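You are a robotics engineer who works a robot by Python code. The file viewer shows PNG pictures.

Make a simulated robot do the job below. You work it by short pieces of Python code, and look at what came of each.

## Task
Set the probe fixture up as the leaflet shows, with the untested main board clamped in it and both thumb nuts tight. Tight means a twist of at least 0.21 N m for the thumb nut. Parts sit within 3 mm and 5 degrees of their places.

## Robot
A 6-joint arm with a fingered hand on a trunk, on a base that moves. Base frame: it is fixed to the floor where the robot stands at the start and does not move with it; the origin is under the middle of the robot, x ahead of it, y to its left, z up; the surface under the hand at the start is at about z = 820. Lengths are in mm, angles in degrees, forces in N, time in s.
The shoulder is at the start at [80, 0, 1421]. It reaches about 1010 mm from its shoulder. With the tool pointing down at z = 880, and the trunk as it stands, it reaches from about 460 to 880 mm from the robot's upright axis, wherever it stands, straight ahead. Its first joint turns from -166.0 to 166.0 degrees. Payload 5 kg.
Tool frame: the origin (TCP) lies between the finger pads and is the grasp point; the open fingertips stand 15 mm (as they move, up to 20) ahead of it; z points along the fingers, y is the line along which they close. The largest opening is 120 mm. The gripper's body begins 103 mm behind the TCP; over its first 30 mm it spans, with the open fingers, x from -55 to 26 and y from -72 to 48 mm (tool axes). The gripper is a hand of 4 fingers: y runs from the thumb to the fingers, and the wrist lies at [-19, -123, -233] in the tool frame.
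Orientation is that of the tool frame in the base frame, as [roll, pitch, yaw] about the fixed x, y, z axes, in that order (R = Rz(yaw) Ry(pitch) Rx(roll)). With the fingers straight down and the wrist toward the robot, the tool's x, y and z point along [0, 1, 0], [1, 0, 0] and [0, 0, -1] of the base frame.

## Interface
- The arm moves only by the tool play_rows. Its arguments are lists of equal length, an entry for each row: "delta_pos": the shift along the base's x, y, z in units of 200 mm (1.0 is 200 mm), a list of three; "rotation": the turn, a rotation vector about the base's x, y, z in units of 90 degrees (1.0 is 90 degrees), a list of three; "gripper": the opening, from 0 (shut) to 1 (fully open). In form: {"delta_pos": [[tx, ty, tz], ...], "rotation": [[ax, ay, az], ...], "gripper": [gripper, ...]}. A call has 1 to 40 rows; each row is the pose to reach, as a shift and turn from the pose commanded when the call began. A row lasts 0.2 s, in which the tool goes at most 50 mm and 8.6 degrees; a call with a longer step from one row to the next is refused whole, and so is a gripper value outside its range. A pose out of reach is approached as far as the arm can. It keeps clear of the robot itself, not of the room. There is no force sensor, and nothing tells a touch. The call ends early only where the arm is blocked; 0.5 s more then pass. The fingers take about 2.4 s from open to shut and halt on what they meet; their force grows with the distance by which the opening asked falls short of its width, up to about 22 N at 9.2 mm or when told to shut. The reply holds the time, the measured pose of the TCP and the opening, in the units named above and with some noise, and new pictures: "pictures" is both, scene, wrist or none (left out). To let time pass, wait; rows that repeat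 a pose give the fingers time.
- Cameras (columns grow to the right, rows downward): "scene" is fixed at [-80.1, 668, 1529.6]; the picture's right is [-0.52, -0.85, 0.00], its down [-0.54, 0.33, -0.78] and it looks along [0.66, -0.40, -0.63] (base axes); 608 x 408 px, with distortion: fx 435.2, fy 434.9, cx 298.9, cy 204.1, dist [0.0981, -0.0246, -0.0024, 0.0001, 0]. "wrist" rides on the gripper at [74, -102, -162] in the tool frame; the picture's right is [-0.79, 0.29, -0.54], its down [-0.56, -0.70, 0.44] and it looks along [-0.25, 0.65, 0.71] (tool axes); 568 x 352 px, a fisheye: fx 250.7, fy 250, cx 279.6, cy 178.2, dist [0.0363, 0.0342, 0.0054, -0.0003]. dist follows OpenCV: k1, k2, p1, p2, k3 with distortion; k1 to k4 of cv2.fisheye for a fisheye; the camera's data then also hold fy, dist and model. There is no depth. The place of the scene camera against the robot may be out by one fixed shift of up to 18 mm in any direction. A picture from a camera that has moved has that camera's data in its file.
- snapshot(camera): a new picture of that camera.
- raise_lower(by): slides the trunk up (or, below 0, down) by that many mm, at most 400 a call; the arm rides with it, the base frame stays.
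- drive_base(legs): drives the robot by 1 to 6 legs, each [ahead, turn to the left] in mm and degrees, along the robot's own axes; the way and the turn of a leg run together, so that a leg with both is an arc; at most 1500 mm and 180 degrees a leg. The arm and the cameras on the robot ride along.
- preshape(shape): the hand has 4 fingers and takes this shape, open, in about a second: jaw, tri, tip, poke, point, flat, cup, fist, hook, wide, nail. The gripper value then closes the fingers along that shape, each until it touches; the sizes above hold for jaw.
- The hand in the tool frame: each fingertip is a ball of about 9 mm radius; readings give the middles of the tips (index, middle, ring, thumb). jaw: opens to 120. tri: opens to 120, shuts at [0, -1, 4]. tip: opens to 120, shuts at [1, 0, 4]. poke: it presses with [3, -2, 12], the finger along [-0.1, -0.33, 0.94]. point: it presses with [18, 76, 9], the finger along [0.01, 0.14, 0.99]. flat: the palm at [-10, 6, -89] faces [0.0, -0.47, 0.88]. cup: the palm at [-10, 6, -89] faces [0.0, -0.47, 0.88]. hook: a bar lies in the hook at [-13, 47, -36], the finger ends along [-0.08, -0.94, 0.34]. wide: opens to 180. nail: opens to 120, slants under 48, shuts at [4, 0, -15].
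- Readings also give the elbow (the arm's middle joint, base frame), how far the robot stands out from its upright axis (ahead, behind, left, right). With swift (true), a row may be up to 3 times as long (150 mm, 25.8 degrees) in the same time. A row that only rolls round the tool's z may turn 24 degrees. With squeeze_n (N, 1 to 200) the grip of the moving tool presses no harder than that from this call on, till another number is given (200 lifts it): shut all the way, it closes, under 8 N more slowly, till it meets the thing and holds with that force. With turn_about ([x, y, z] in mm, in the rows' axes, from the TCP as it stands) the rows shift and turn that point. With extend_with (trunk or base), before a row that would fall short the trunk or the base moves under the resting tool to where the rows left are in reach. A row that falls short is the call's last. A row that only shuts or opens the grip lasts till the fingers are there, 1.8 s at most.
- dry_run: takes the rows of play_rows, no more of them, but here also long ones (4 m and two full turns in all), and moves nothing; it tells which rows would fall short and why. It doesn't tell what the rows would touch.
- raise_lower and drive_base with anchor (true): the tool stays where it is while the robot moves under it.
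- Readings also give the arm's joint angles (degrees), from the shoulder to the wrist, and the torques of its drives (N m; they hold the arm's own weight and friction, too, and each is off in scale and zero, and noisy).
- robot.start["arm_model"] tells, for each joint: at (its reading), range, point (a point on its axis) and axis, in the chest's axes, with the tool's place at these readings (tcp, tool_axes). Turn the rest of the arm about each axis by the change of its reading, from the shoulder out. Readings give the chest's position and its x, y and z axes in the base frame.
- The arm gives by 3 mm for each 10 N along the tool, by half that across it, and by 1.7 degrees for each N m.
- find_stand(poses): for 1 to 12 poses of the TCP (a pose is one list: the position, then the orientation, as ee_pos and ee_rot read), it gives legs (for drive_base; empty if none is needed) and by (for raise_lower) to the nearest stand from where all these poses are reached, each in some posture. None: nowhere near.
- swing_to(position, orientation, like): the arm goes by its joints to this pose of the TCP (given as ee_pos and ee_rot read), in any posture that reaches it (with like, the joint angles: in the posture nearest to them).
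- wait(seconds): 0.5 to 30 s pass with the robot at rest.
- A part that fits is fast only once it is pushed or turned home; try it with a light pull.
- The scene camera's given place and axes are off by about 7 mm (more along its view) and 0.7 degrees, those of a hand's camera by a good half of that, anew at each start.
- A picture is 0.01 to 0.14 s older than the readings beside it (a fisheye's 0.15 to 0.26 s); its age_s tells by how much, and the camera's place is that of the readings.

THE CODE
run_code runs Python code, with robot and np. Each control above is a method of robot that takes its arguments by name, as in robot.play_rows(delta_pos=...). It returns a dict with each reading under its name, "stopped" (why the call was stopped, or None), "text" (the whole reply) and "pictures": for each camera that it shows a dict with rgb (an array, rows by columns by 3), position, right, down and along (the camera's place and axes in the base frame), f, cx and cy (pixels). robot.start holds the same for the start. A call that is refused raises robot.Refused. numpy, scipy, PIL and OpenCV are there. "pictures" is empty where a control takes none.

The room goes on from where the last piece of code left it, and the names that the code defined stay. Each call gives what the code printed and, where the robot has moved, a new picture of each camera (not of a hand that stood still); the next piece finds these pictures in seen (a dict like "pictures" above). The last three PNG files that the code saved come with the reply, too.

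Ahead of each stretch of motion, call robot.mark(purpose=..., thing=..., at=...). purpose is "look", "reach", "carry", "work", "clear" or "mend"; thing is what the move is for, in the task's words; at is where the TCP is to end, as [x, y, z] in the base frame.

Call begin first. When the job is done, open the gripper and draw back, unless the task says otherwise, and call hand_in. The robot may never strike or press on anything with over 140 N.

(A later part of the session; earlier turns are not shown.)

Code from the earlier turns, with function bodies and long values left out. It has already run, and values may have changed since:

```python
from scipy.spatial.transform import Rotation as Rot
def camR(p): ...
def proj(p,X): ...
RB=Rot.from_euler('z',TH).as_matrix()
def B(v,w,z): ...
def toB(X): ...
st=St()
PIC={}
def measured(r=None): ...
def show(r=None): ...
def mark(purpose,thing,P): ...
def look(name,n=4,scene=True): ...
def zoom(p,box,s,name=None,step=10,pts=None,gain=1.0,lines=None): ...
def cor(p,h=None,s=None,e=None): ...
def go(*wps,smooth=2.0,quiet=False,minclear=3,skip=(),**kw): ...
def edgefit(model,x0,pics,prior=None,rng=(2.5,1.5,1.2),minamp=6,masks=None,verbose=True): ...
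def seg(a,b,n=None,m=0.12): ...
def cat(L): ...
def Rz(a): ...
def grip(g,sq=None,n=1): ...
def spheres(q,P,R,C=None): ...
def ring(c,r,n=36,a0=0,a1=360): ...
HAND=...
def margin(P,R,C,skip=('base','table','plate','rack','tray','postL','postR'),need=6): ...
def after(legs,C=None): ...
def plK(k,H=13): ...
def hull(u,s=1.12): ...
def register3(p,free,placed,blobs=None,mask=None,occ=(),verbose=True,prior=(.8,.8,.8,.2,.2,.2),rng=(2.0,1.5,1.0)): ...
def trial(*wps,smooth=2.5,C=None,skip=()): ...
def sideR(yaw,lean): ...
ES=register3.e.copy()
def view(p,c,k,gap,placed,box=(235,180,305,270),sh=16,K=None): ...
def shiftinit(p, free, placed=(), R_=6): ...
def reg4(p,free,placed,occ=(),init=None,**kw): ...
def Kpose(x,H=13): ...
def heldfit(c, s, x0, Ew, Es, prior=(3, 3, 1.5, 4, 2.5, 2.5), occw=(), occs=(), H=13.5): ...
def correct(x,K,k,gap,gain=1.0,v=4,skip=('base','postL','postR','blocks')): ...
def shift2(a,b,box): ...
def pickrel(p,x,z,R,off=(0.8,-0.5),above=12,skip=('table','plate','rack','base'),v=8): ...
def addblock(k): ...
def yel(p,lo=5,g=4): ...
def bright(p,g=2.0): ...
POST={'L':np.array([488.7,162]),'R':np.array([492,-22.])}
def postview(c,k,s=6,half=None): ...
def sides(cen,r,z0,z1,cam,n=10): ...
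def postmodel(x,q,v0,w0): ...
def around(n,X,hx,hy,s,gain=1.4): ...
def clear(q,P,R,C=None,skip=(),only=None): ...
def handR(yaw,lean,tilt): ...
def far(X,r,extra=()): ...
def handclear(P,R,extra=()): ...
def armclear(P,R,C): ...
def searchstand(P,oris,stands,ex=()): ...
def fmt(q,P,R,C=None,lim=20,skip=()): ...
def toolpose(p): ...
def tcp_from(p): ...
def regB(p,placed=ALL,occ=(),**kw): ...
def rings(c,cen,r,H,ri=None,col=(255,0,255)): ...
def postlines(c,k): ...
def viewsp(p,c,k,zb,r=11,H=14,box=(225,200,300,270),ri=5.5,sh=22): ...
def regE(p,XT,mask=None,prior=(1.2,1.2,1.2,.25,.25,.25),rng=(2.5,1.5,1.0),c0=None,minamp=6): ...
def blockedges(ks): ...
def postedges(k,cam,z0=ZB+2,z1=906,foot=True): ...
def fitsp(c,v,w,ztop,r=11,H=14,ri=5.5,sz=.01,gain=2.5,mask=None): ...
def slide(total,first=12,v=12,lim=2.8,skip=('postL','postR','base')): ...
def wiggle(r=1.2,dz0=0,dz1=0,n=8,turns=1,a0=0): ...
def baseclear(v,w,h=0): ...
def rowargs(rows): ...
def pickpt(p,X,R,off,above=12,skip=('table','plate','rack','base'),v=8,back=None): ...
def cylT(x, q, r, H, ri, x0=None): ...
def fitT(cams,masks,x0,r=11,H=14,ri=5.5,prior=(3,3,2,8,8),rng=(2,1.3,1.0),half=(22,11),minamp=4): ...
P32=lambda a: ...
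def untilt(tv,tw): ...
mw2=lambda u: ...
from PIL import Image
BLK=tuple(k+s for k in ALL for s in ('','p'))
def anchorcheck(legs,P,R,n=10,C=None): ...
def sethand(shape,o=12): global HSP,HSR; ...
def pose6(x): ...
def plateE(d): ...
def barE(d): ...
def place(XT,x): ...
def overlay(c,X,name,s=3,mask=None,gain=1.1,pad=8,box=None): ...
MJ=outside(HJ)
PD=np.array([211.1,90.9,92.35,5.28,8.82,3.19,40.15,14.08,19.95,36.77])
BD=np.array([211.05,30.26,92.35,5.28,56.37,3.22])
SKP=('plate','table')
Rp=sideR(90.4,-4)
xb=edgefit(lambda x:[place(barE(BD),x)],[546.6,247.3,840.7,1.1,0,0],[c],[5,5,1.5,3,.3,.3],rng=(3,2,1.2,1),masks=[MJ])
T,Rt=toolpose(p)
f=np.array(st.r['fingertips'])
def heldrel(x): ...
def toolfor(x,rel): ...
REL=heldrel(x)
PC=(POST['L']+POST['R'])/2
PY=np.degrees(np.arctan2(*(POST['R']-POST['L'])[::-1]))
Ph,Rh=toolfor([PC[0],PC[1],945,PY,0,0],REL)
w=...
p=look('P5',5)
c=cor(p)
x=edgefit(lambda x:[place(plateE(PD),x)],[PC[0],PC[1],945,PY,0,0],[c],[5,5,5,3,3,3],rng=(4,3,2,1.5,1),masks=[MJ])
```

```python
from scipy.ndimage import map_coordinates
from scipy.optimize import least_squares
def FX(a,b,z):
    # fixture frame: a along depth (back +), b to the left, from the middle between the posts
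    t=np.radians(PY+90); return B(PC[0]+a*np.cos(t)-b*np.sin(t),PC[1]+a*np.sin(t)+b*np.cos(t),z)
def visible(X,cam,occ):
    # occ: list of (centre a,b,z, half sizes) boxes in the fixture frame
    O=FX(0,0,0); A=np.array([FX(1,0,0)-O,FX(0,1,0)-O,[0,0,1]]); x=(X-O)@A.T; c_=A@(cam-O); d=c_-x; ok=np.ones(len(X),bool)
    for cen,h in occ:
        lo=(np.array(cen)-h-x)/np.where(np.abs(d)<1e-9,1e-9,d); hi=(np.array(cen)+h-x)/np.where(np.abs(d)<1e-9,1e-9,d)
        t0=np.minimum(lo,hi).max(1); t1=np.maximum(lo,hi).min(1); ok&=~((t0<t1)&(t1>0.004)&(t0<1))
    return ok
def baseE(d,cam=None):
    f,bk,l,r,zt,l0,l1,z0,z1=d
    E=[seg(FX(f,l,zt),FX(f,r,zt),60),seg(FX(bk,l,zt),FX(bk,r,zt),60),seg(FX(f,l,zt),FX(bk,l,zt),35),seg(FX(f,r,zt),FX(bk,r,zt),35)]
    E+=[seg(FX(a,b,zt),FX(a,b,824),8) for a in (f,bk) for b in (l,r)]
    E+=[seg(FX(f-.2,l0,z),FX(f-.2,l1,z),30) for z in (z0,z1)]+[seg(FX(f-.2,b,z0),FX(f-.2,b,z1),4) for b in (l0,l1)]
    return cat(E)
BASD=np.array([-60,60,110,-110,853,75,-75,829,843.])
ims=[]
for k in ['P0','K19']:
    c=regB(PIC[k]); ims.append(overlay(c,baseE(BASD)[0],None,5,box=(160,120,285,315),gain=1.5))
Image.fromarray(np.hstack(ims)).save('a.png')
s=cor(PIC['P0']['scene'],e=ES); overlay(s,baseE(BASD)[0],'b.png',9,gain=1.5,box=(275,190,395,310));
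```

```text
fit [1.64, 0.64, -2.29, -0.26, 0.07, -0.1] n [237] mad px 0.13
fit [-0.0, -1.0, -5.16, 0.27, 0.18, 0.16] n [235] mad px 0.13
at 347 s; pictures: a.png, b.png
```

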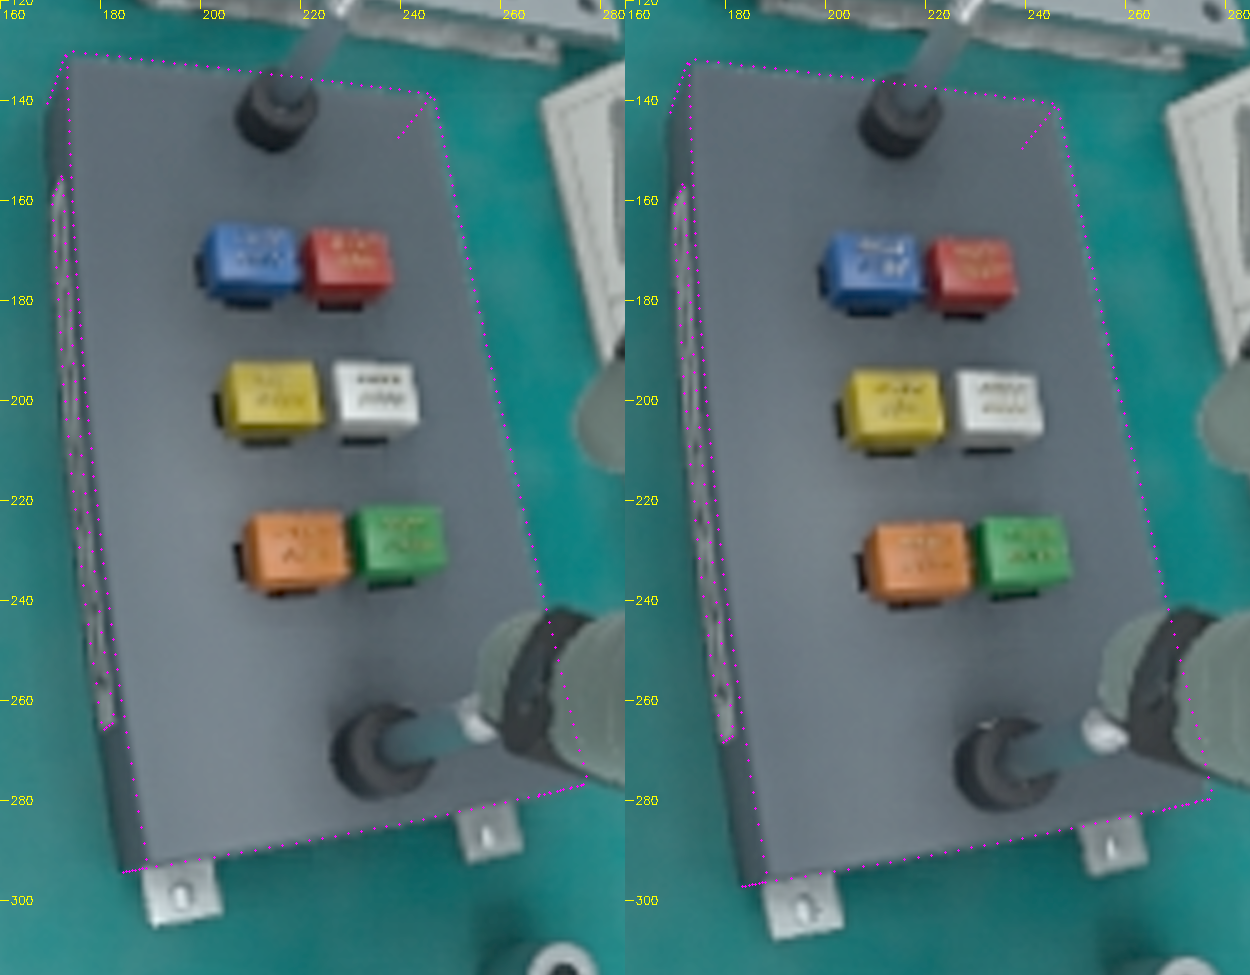

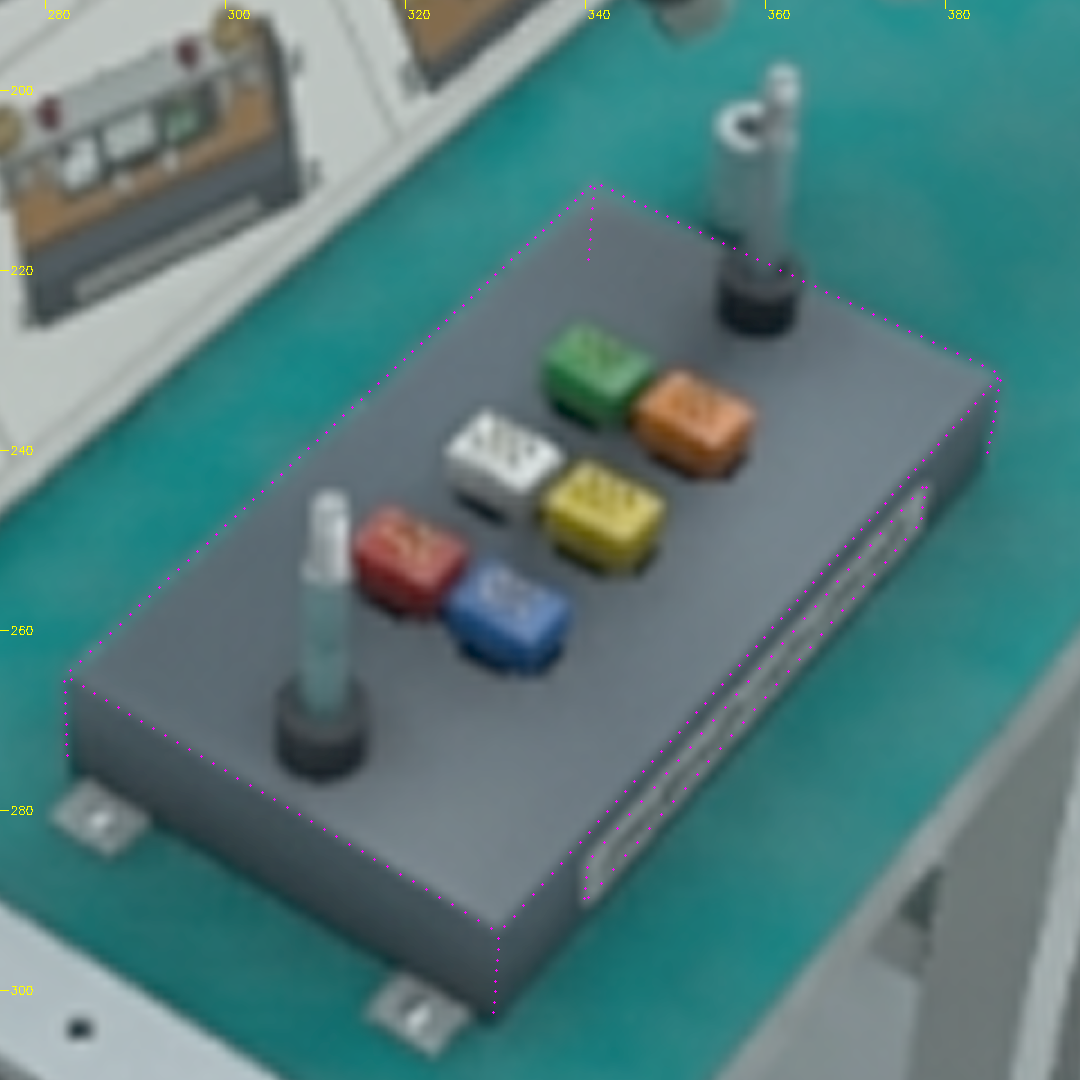

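```python
BASEBOX=((0,0,836),np.array([59.6,109.6,16.6]))
def fixE(d,cam,c0=None,occ=(),posts=False):
    ha,hb,zt,lb,z0,z1,fa,fw,fl,fz,hp,rp,zs,rt=d
    E=[seg(FX(a,hb,zt),FX(a,-hb,zt),60) for a in (-ha,ha)]+[seg(FX(-ha,b,zt),FX(ha,b,zt),35) for b in (hb,-hb)]
    E+=[seg(FX(a,b,zt),FX(a,b,824),8) for a in (-ha,ha) for b in (hb,-hb)]
    E+=[seg(FX(-ha-.2,lb,z),FX(-ha-.2,-lb,z),30) for z in (z0,z1)]+[seg(FX(-ha-.2,b,z0),FX(-ha-.2,b,z1),4) for b in (lb,-lb)]
    for sa in (1,-1):
        for sb in (1,-1):
            E+=[seg(FX(sa*fa+k*fw,sb*(hb+2),fz),FX(sa*fa+k*fw,sb*(hb+fl),fz),6) for k in (1,-1)]+[seg(FX(sa*fa-fw,sb*(hb+fl),fz),FX(sa*fa+fw,sb*(hb+fl),fz),8)]
    if posts:
        for sb in (1,-1):
            cen=FX(0,sb*hp,0); E+=sides(cen,rp,869,zs-1,cam,14)+sides(cen,rt,zs+2,928,cam,7)
    return cat(E)
FD=np.array([60,110,853,75,829,843,40,9,15,822,92.35,4.75,911,4.0])
def fixvis(c,d=None,occ=(),posts=False):
    X,T=fixE(FD if d is None else d,c['position'],posts=posts); return visible(X,c['position'],[BASEBOX]+list(occ))
def camdelta(c,e):
    b=dict(c); b['cor']=False; z=np.zeros(6); return cor(b,h=z,s=z,e=e)
def inv_apply(c,e,XT):
    Rm=Rot.from_rotvec(np.radians(e[3:])).as_matrix(); return ((XT[0]-c['position']-e[:3])@Rm+c['position'],XT[1]@Rm)
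names=['P0','K19','K17','R0','K9','K5']
cams=[cor(PIC[k]) for k in names]; masks=[HAND]*len(names)
cams.append(cor(PIC['P0']['scene'],e=ES)); masks.append(None)
e0=[]
for k,c in zip(names,cams):
    q=regB(PIC[k]); Rm=camR(q).T@camR(c); e0.append(np.r_[q['position']-c['position'],np.degrees(Rot.from_matrix(Rm).as_rotvec())])
e0.append(np.zeros(6))
vis=[fixvis(c,posts=True) for c in cams]
def model(x):
    out=[]
    for i,c in enumerate(cams):
        X,T=fixE(x[:14],c['position'],posts=True); out.append(inv_apply(c,x[14+6*i:20+6*i],(X[vis[i]],T[vis[i]])))
    return out
x0=np.r_[FD,np.concatenate(e0)]
xx=edgefit(model,x0,cams,[1,1,.05,2,2,2,3,2,3,1.5,.02,.3,.01,.3]+[1.5,1.5,1.5,.3,.3,.3]*len(cams),rng=(2,1.3,1),masks=masks,minamp=4,verbose=False)
print(np.round(xx[:14],2).tolist()); print((xx[14:]-x0[14:]).reshape(-1,6).round(2).tolist(),[len(a) for a in edgefit.pts])
M=model(xx)
overlay(cams[2],M[2][0],'a.png',5,HAND,gain=1.5); overlay(cams[4],M[4][0],'b.png',5,HAND,gain=1.5); overlay(cams[-1],M[-1][0],'c.png',9,gain=1.5);
```

```text
fit [1.64, 0.64, -2.29, -0.26, 0.07, -0.1] n [237] mad px 0.13
fit [-0.0, -1.0, -5.16, 0.27, 0.18, 0.16] n [235] mad px 0.13
fit [-0.35, 0.46, -0.41, -0.36, -0.11, 0.1] n [229] mad px 0.13
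fit [-0.28, 1.03, -1.59, -0.1, -0.17, -0.31] n [235] mad px 0.14
fit [-0.15, 0.36, -0.55, 0.56, 0.07, -0.08] n [40] mad px 0.05
fit [-0.23, -0.24, -0.15, 0.03, 0.07, -0.1] n [38] mad px 0.07
[59.94, 110.13, 853.0, 75.24, 824.98, 843.83, 41.29, 5.45, 14.22, 820.31, 92.35, 4.84, 911.0, 3.9]
[[-0.03, -1.69, -0.0, 0.26, 0.04, 0.03], [-1.51, -0.08, 0.98, -0.07, -0.15, -0.15], [-0.17, -2.65, -3.46, 0.83, -0.02, 0.0], [1.22, -1.84, -0.17, 0.27, 0.2, 0.33], [-0.1, 3.34, -6.64, -1.08, -0.12, 0.2], [-0.51, 0.96, -1.36, -0.26, -0.07, 0.13], [-2.13, 2.87, 0.2, -0.13, -0.06, -0.03]] [316, 314, 250, 322, 165, 149, 373]
at 347 s; pictures: a.png, b.png, c.png
```

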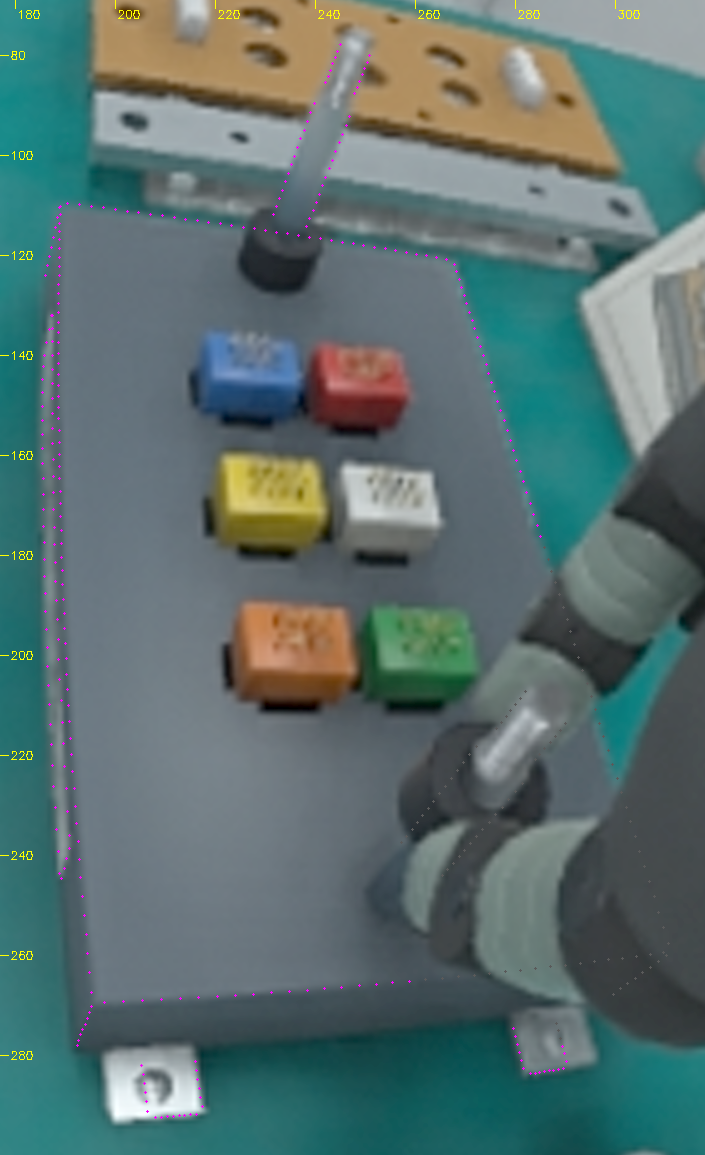

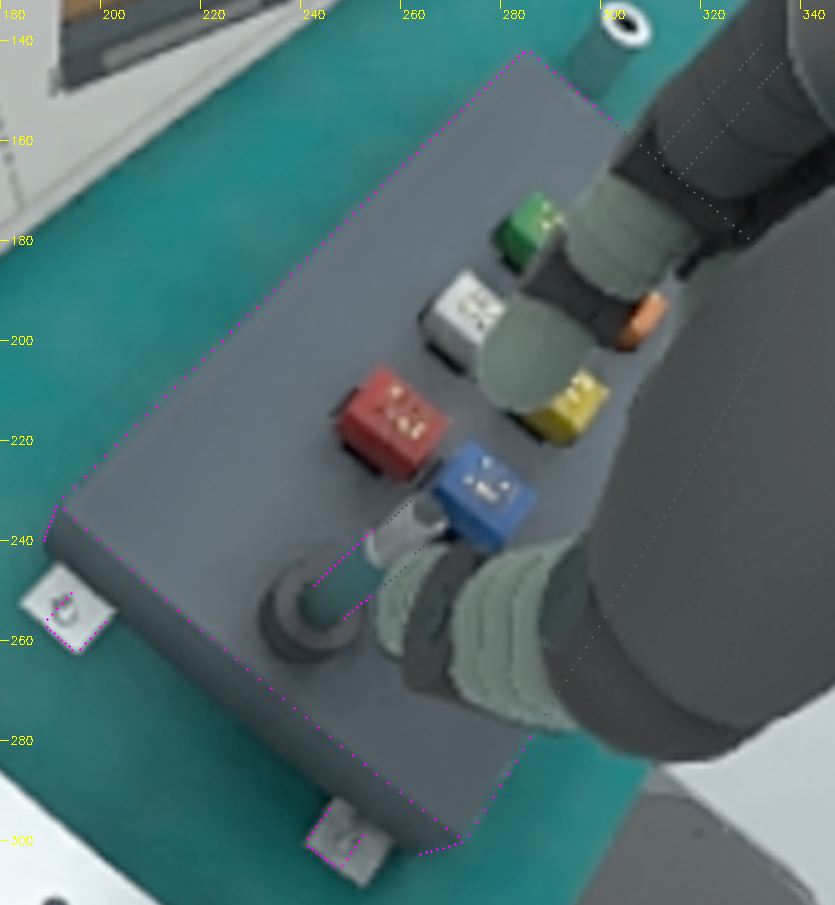

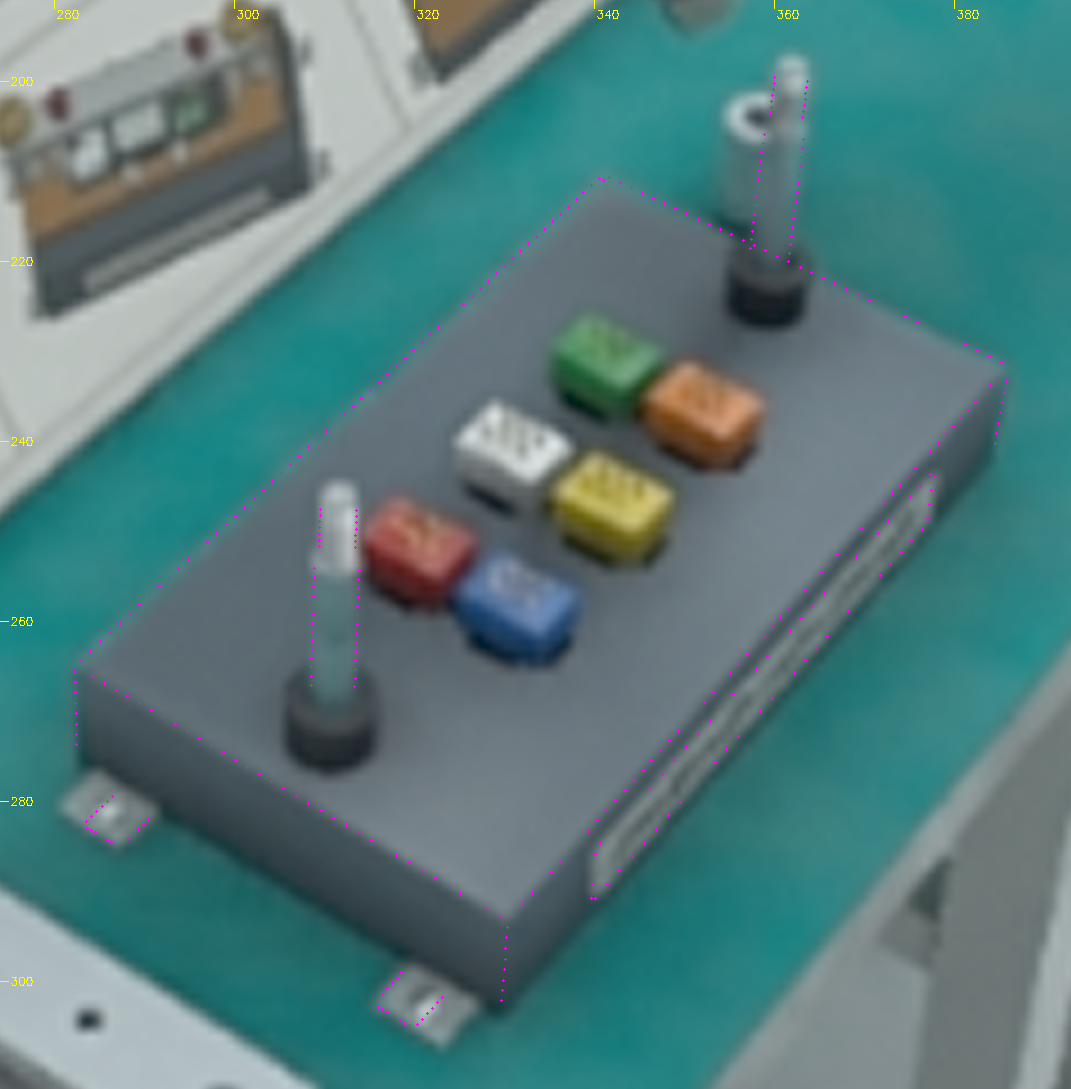

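```python
FD=np.array([60,110,853,75,827,843.5,45.5,10,14,821.5,92.35,4.8,911,3.95])
e0=[]
for c,m in zip(cams,masks):
    v_=fixvis(c,posts=True); X,T=fixE(FD,c['position'],posts=True)
    e0.append(edgefit(lambda e:[inv_apply(c,e,(X[v_],T[v_]))],np.zeros(6),[c],[1.5,1.5,1.5,.2,.2,.2],rng=(3.5,2,1.2),masks=[m],minamp=4))
x0=np.r_[FD,np.concatenate(e0)]
xx=edgefit(model,x0,cams,[1,1,.05,2,2,2,1,1,1,1.5,.02,.3,.01,.3]+[1.5,1.5,1.5,.3,.3,.3]*len(cams),rng=(1.5,1.2,1),masks=masks,minamp=4,verbose=False)
print(np.round(xx[:14],2).tolist()); print((xx[14:]).reshape(-1,6).round(2).tolist(),[len(a) for a in edgefit.pts])
M=model(xx)
overlay(cams[2],M[2][0],'a.png',5,HAND,gain=1.5); overlay(cams[4],M[4][0],'b.png',5,HAND,gain=1.5); overlay(cams[-1],M[-1][0],'c.png',9,gain=1.5);
```

```text
fit [-0.19, -2.16, -3.9, 0.25, -0.28, -0.04] n [320] mad px 0.14
fit [-3.29, -2.37, -5.9, 0.49, -0.36, 0.05] n [299] mad px 0.14
fit [0.64, -1.7, -4.53, 0.51, 0.0, 0.25] n [258] mad px 0.18
fit [-0.04, -0.33, -2.96, 0.24, -0.32, -0.03] n [325] mad px 0.15
fit [-0.02, 3.71, -8.28, -0.65, -0.03, 0.18] n [162] mad px 0.11
fit [-0.31, 0.99, -3.09, -0.46, 0.05, 0.06] n [148] mad px 0.12
fit [-2.23, 1.67, -0.67, -0.04, -0.16, -0.07] n [368] mad px 0.12
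[59.94, 110.12, 853.0, 75.21, 825.0, 843.8, 44.98, 9.18, 14.1, 820.34, 92.35, 4.85, 911.0, 3.97]
[[1.48, -1.97, -3.35, 0.19, 0.04, -0.03], [-1.56, -2.01, -5.18, 0.39, -0.01, 0.04], [-0.47, -2.35, -4.35, 0.55, -0.11, 0.1], [1.05, -0.86, -2.0, 0.22, 0.04, 0.03], [0.01, 3.88, -7.09, -0.55, 0.0, 0.12], [-0.1, 1.41, -2.32, -0.43, 0.1, 0.0], [-1.97, 3.2, -0.85, -0.18, -0.08, -0.03]] [325, 321, 256, 323, 166, 155, 376]
at 347 s; pictures: a.png, b.png, c.png
```

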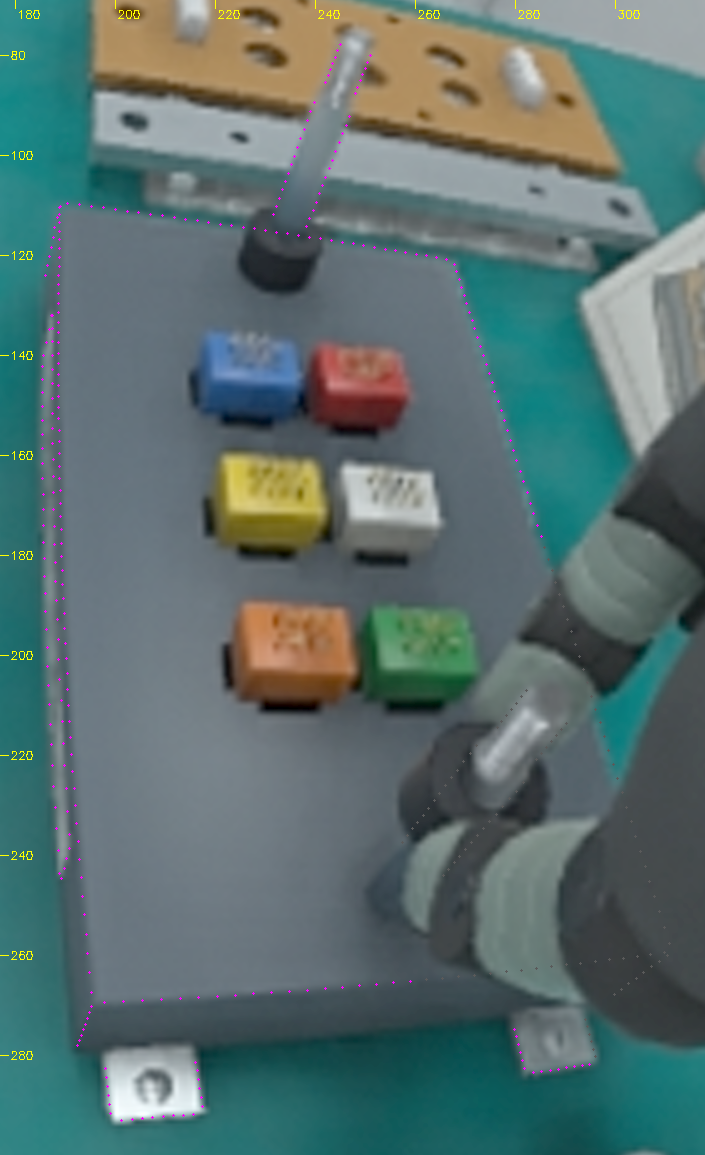

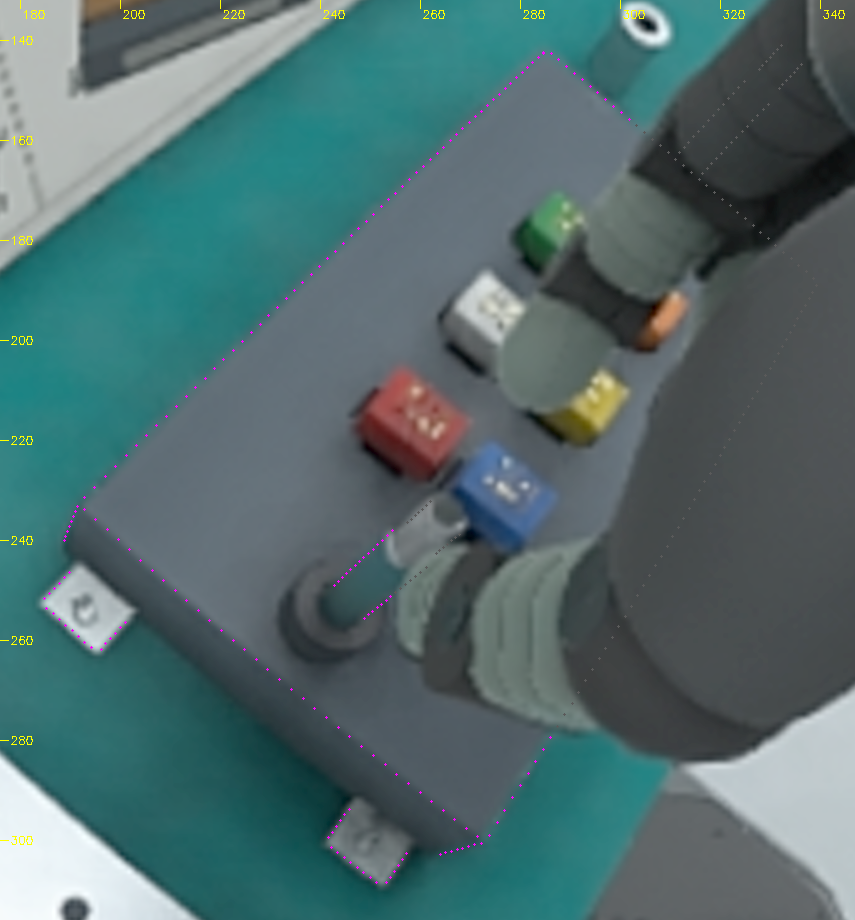

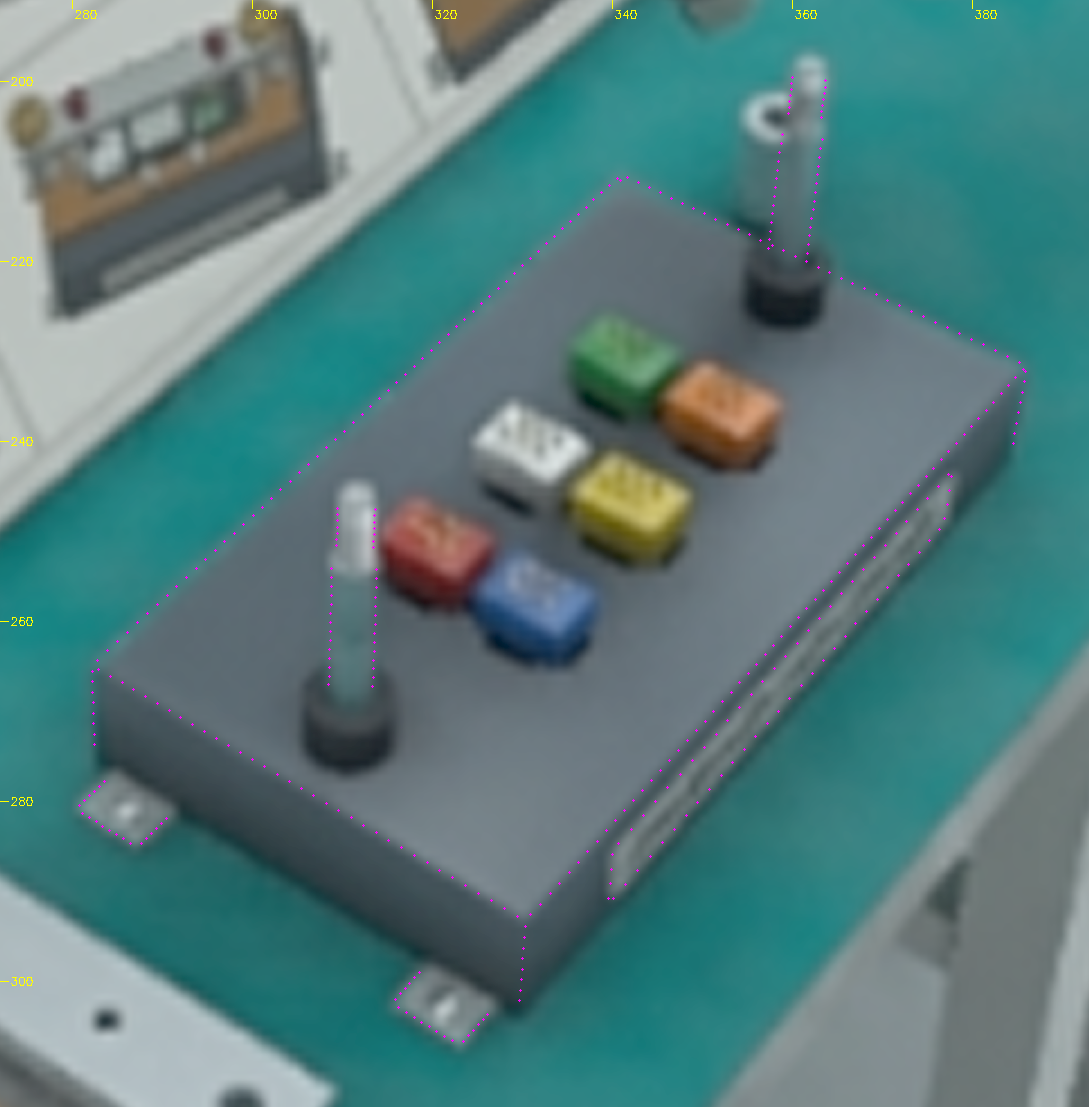

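```python
FD=xx[:14].copy(); ES2=xx[-6:].copy()
def scn(p): return camdelta(cor(p['scene'] if 'scene' in p else p,e=ES),ES2)
def handvis(X,cam,pad=3,P=None,R=None):
    P=st.P if P is None else P; R=st.R if R is None else R
    Sx,r=spheres(np.array(st.r['joint angles']),P,R); Sx=Sx@RB.T; ok=np.ones(len(X),bool); d=cam-X; L=np.linalg.norm(d,axis=1); d=d/L[:,None]
    for c_,r_ in zip(Sx,r):
        t=np.clip(((c_-X)*d).sum(1),0,L); ok&=np.linalg.norm(X+t[:,None]*d-c_,axis=1)>r_+pad
    return ok
def boxvis(X,cam,x,h,dz):
    P,R=pose6(x); a=(X-P)@R-[0,0,dz]; c_=R.T@(cam-P)-[0,0,dz]; d=c_-a; d=np.where(np.abs(d)<1e-9,1e-9,d); h=np.array(h)
    lo=(-h-a)/d; hi=(h-a)/d; t0=np.minimum(lo,hi).max(1); t1=np.maximum(lo,hi).min(1); return ~((t0<t1)&(t1>0.004)&(t0<1))
def tipE(cam,z0,zt=931,top=True):
    E=[]
    for sb in (1,-1):
        cen=FX(0,sb*92.35,0)
        if z0<927: E+=sides(cen,FD[13],max(z0,912.5),928,cam,10)
        if z0<908: E+=sides(cen,FD[11],z0,909.5,cam,14)
    return E
def jointfit(p,objE,x0,half,mask,thick=6,extra=None,prior=(4,4,4,2,2,2),rng=(3.5,2,1.3,1),occ=(),useposts=False,show_=True,e0=None):
    cs=[cor(p),scn(p)]; sel=[]
    e0=np.array([0,0,-2.5,0,0,0.]) if e0 is None else e0
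    for j,c in enumerate(cs):
        cam=c['position']; X,T=fixE(FD,cam,posts=True); v1=fixvis(c,posts=True,occ=occ)&boxvis(X,cam,x0,[half[0]+2.5,half[1]+2.5,thick/2+1.5],-thick/2)
        if not useposts: v1&=~((np.abs(X[:,2]-900)<32)&(X[:,2]>x0[2]-thick))
        Xo=place(objE,x0)[0]; v2=np.ones(len(Xo),bool)
        if j==1: v1&=handvis(X,cam); v2&=handvis(Xo,cam)
        if extra: v2&=extra(Xo,cam)
        sel.append(((X[v1],T[v1]),v2))
    def model(x):
        out=[]
        for j,c in enumerate(cs):
            Xo,To=place(objE,x[:6]); out.append(inv_apply(c,x[6+6*j:12+6*j],cat([sel[j][0],(Xo[sel[j][1]],To[sel[j][1]])])))
        return out
    x=edgefit(model,np.r_[x0,e0,np.zeros(6)],cs,list(prior)+[2,2,2,.15,.15,.15]+[.2,.2,.2,.02,.02,.02],rng=rng,masks=[mask,None],minamp=4,verbose=False)
    M=model(x)
    if show_: overlay(cs[0],M[0][0],'a.png',4,mask,gain=1.2); overlay(cs[1],M[1][0],'b.png',7,gain=1.3)
    print('obj',x[:6].round(2).tolist(),'ew',x[6:12].round(2).tolist(),'es',x[12:].round(2).tolist(),[len(a) for a in edgefit.pts])
    P,R=pose6(x[:6]); O=FX(0,0,0); A=np.array([FX(1,0,0)-O,FX(0,1,0)-O,[0,0,1]])
    print(' hole errors (back,left,z): L',(A@(P-92.35*R[:,0]-FX(0,92.35,0))).round(2).tolist(),'R',(A@(P+92.35*R[:,0]-FX(0,-92.35,0))).round(2).tolist())
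    return x[:6],camdelta(cs[0],x[6:12]),camdelta(cs[1],x[12:])
xp,cw,cs_=jointfit(PIC['P5'],plateE(PD),[490.5,69.3,942.5,-88.4,-.3,.56],(105.5,45.5),MJ)
```

```text
obj [491.11, 69.31, 943.66, -88.35, -0.33, 0.55] ew [0.17, 0.21, -1.75, 0.0, -0.15, 0.03] es [-0.12, 0.02, 0.08, 0.0, -0.01, -0.01] [460, 590]
 hole errors (back,left,z): L [-0.43, -0.51, 944.55] R [1.32, -0.5, 942.76]
at 347 s; pictures: a.png, b.png
```

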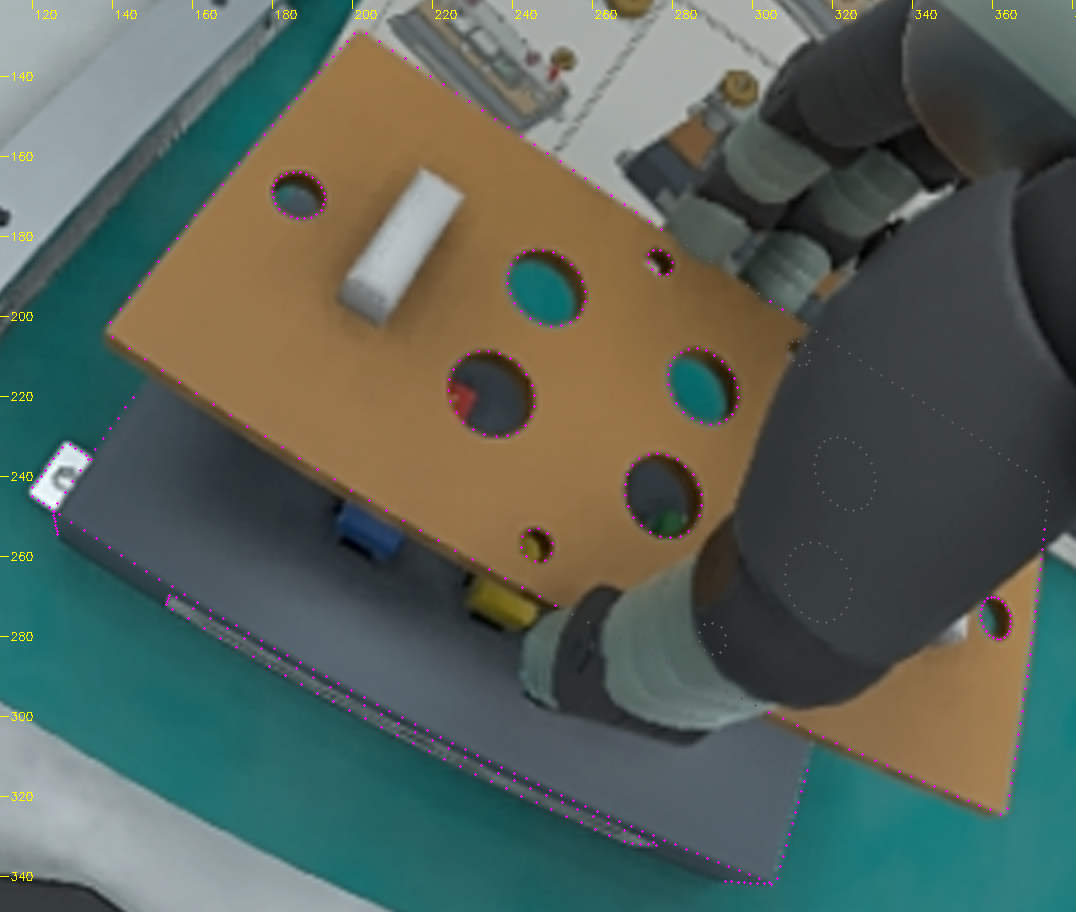

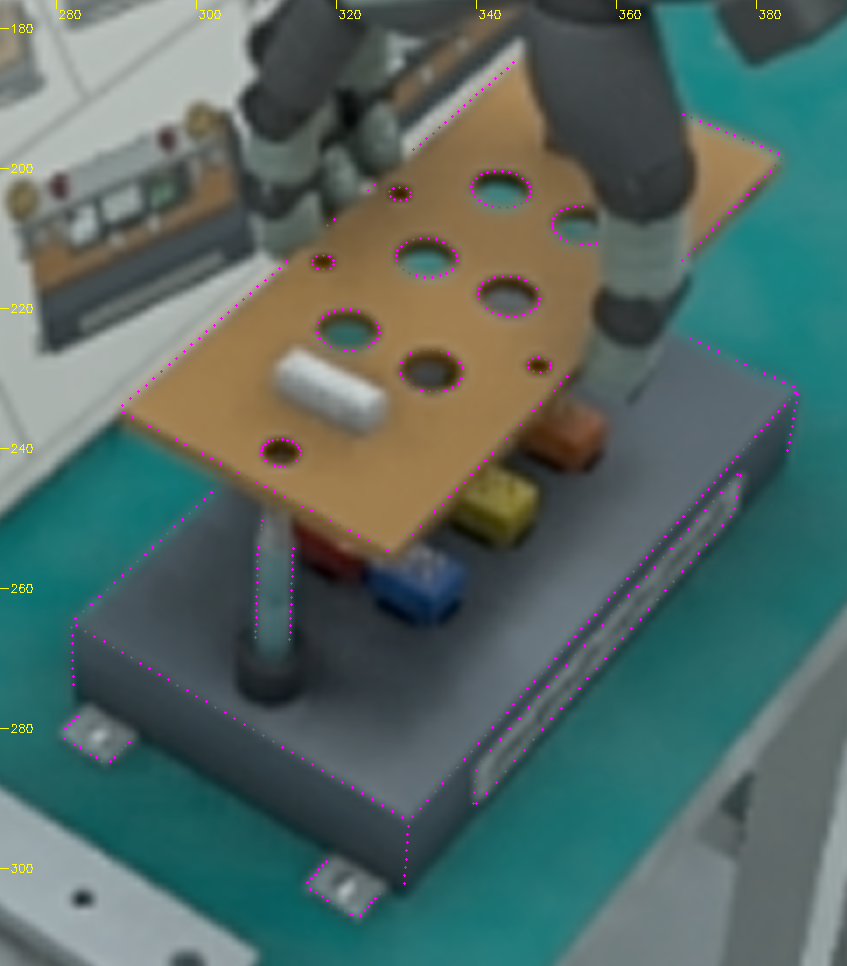

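```python
def moveobj(x,xt):
    P,R=pose6(x); Pt,Rt=pose6(xt); D=Rt@R.T; return dict(P=Pt+D@(st.P-P),R=D@st.R)
def tgt(z,da=0,db=0,dy=0,rx=0,ry=0):
    b=toB(FX(da,db,z)); return [b[0],b[1],z,PY+dy,rx,ry]
SKF=('plate','table','postL','postR','base','spL','spR')+BLK
e0=measured()[0][2]-st.P[2]
w1=moveobj(xp,tgt(940.5)); w2=moveobj(xp,tgt(931)); w3=moveobj(xp,tgt(920))
go(dict(w1,v=2.5),dict(w2,v=3.5),dict(w3,v=5),smooth=1.2,skip=SKF,quiet=True); show(); print(st.r['joint torques'],measured()[0][2]-st.P[2]-e0)
p=look('P6',6)
xp,cw,cs_=jointfit(p,plateE(PD),tgt(920),(105.5,45.5),MJ,e0=np.array([0.2,0.2,-1.8,0,-.1,0]))
def holezoom(c,x,name='c.png',h=13,s=26,ztop=931,gain=1.3):
    P,R=pose6(x); ims=[]
    for sb in (1,-1):
        Hc=P-sb*92.35*R[:,0]; u=proj(c,(Hc+FX(0,sb*92.35,ztop))/2)[0].round(); cen=FX(0,sb*92.35,0)
        L=[(proj(c,ring(Hc,PD[3],40,0,359.9)[0]),(255,0,255)),(proj(c,ring(cen+[0,0,ztop],3,30,0,359.9)[0]),(255,255,0))]+[(proj(c,e[0]),(255,255,0)) for e in sides(cen,FD[13],x[2],928,c['position'],6)]
        ims.append(zoom(c,(u[0]-h,u[1]-h,u[0]+h,u[1]+h),s,gain=gain,lines=L))
    Image.fromarray(np.hstack(ims)).save(name)
holezoom(cw,xp)
```

```text
t 349.3 bench [491.6  75.7 922.3] err [-0.3  0.3 -1.4] [-0.1  0.   0.2] w 83.6 q [69.8, -5.9, 0.0, 106.2, 15.1, -65.7, -19.4] stopped None
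[1.01, 11.31, 0.4, 10.06, 0.45, 1.61, -0.03] -1.5953890176141385
obj [490.85, 69.26, 919.79, -88.79, 0.74, -0.05] ew [-1.47, -1.38, -2.85, 0.17, -0.36, 0.05] es [-0.03, 0.01, 0.03, 0.0, -0.0, -0.0] [426, 539]
 hole errors (back,left,z): L [0.02, -0.56, 919.71] R [0.35, -0.56, 919.86]
at 349 s; pictures: scene, wrist, a.png, b.png, c.png
```

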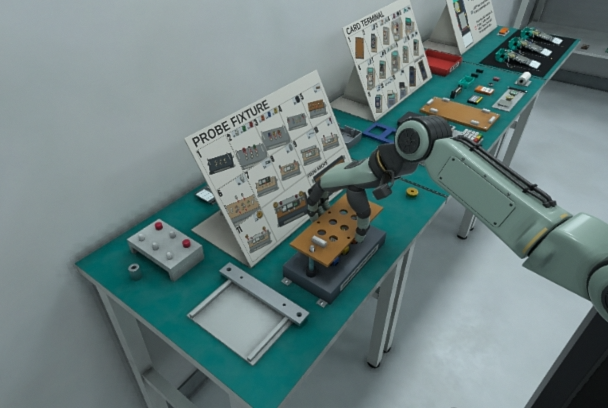

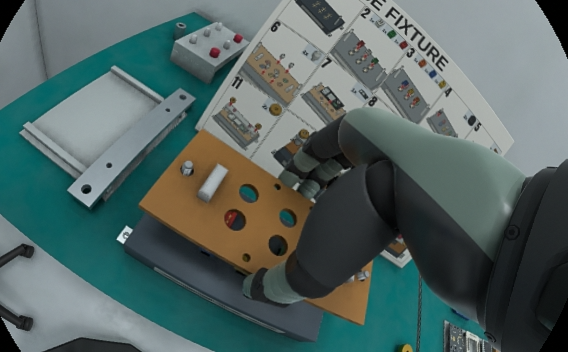

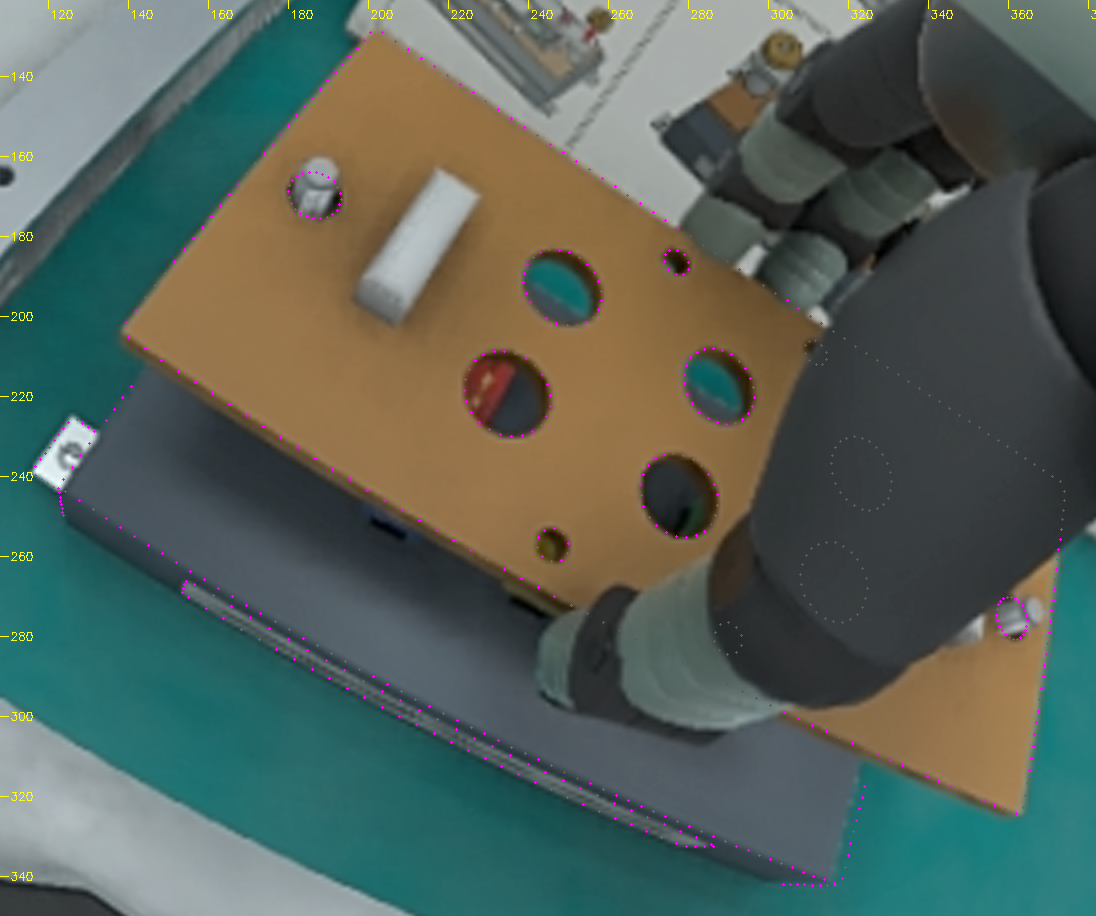

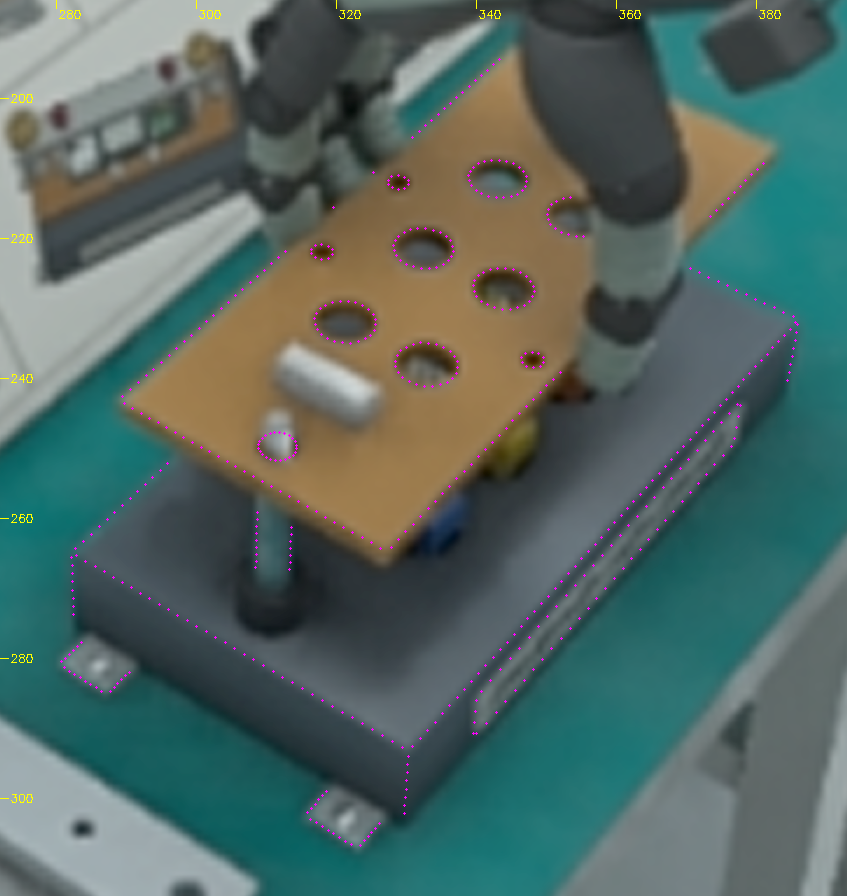

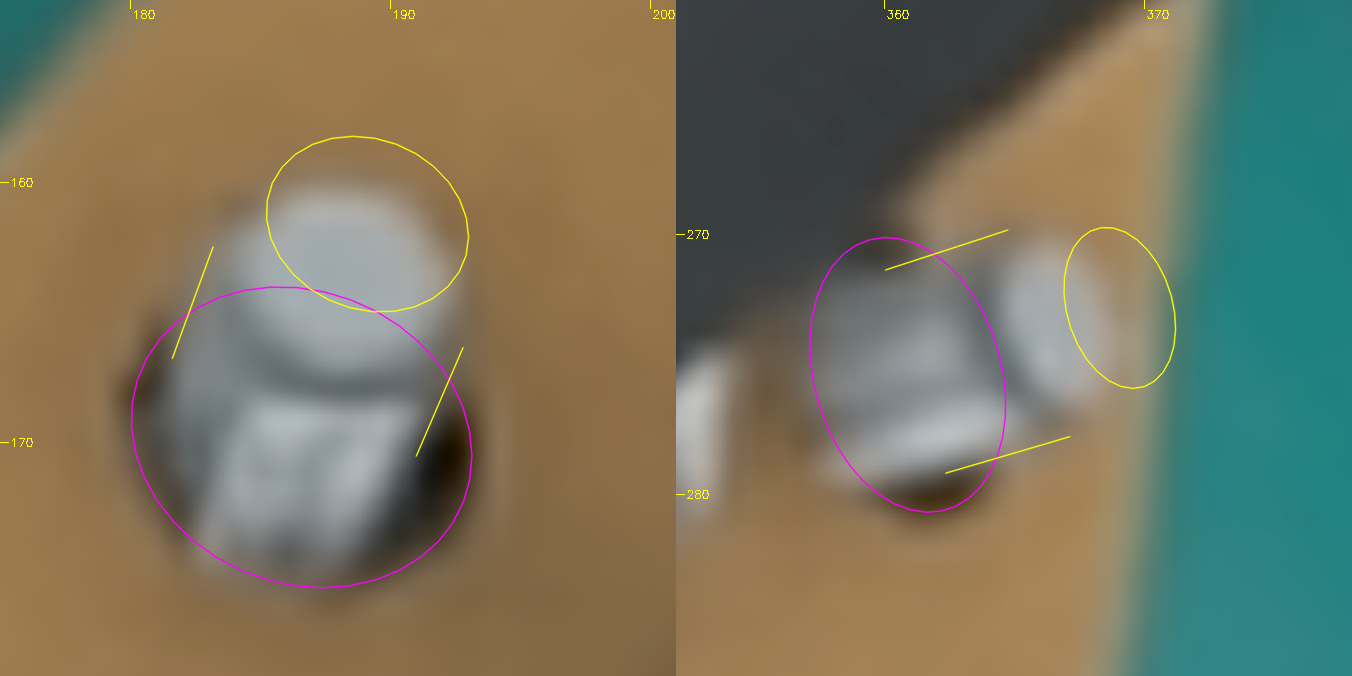

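```python
CC=[camdelta(c,xx[14+6*i:20+6*i]) for i,c in enumerate(cams)]
ims=[]
for i,sb in [(4,1),(2,-1),(2,1),(3,-1),(0,1),(6,1)]:
    c=CC[i]; cen=FX(0,sb*92.35,0); u=proj(c,cen+[0,0,921])[0].round(); h=16 if i<6 else 10
    L=[(proj(c,ring(cen+[0,0,z],r,30,0,359.9)[0]),col) for z,r,col in ((931,3,(255,255,0)),(928,3,(0,255,255)),(911,4.85,(255,0,255)))]
    ims.append(zoom(c,(u[0]-h,u[1]-h,u[0]+h,u[1]+h),480//(2*h),gain=1.3,lines=L))
Image.fromarray(np.vstack([np.hstack(ims[:3]),np.hstack(ims[3:])])).save('d.png')
xp,cw,cs_=jointfit(PIC['P6'],plateE(PD),tgt(920),(105.5,45.5),MJ,e0=np.array([0.2,0.2,-1.8,0,-.1,0]),rng=(5,3.5,2.5,2,1.3,1))
import os; os.replace('d.png','b.png')
holezoom(cw,xp,ztop=928)
```

```text
obj [490.85, 69.26, 919.78, -88.79, 0.74, -0.04] ew [-1.46, -1.39, -2.85, 0.17, -0.36, 0.05] es [-0.03, 0.01, 0.03, 0.0, -0.0, -0.0] [426, 539]
 hole errors (back,left,z): L [0.02, -0.56, 919.71] R [0.35, -0.56, 919.86]
at 349 s; pictures: b.png, a.png, c.png
```

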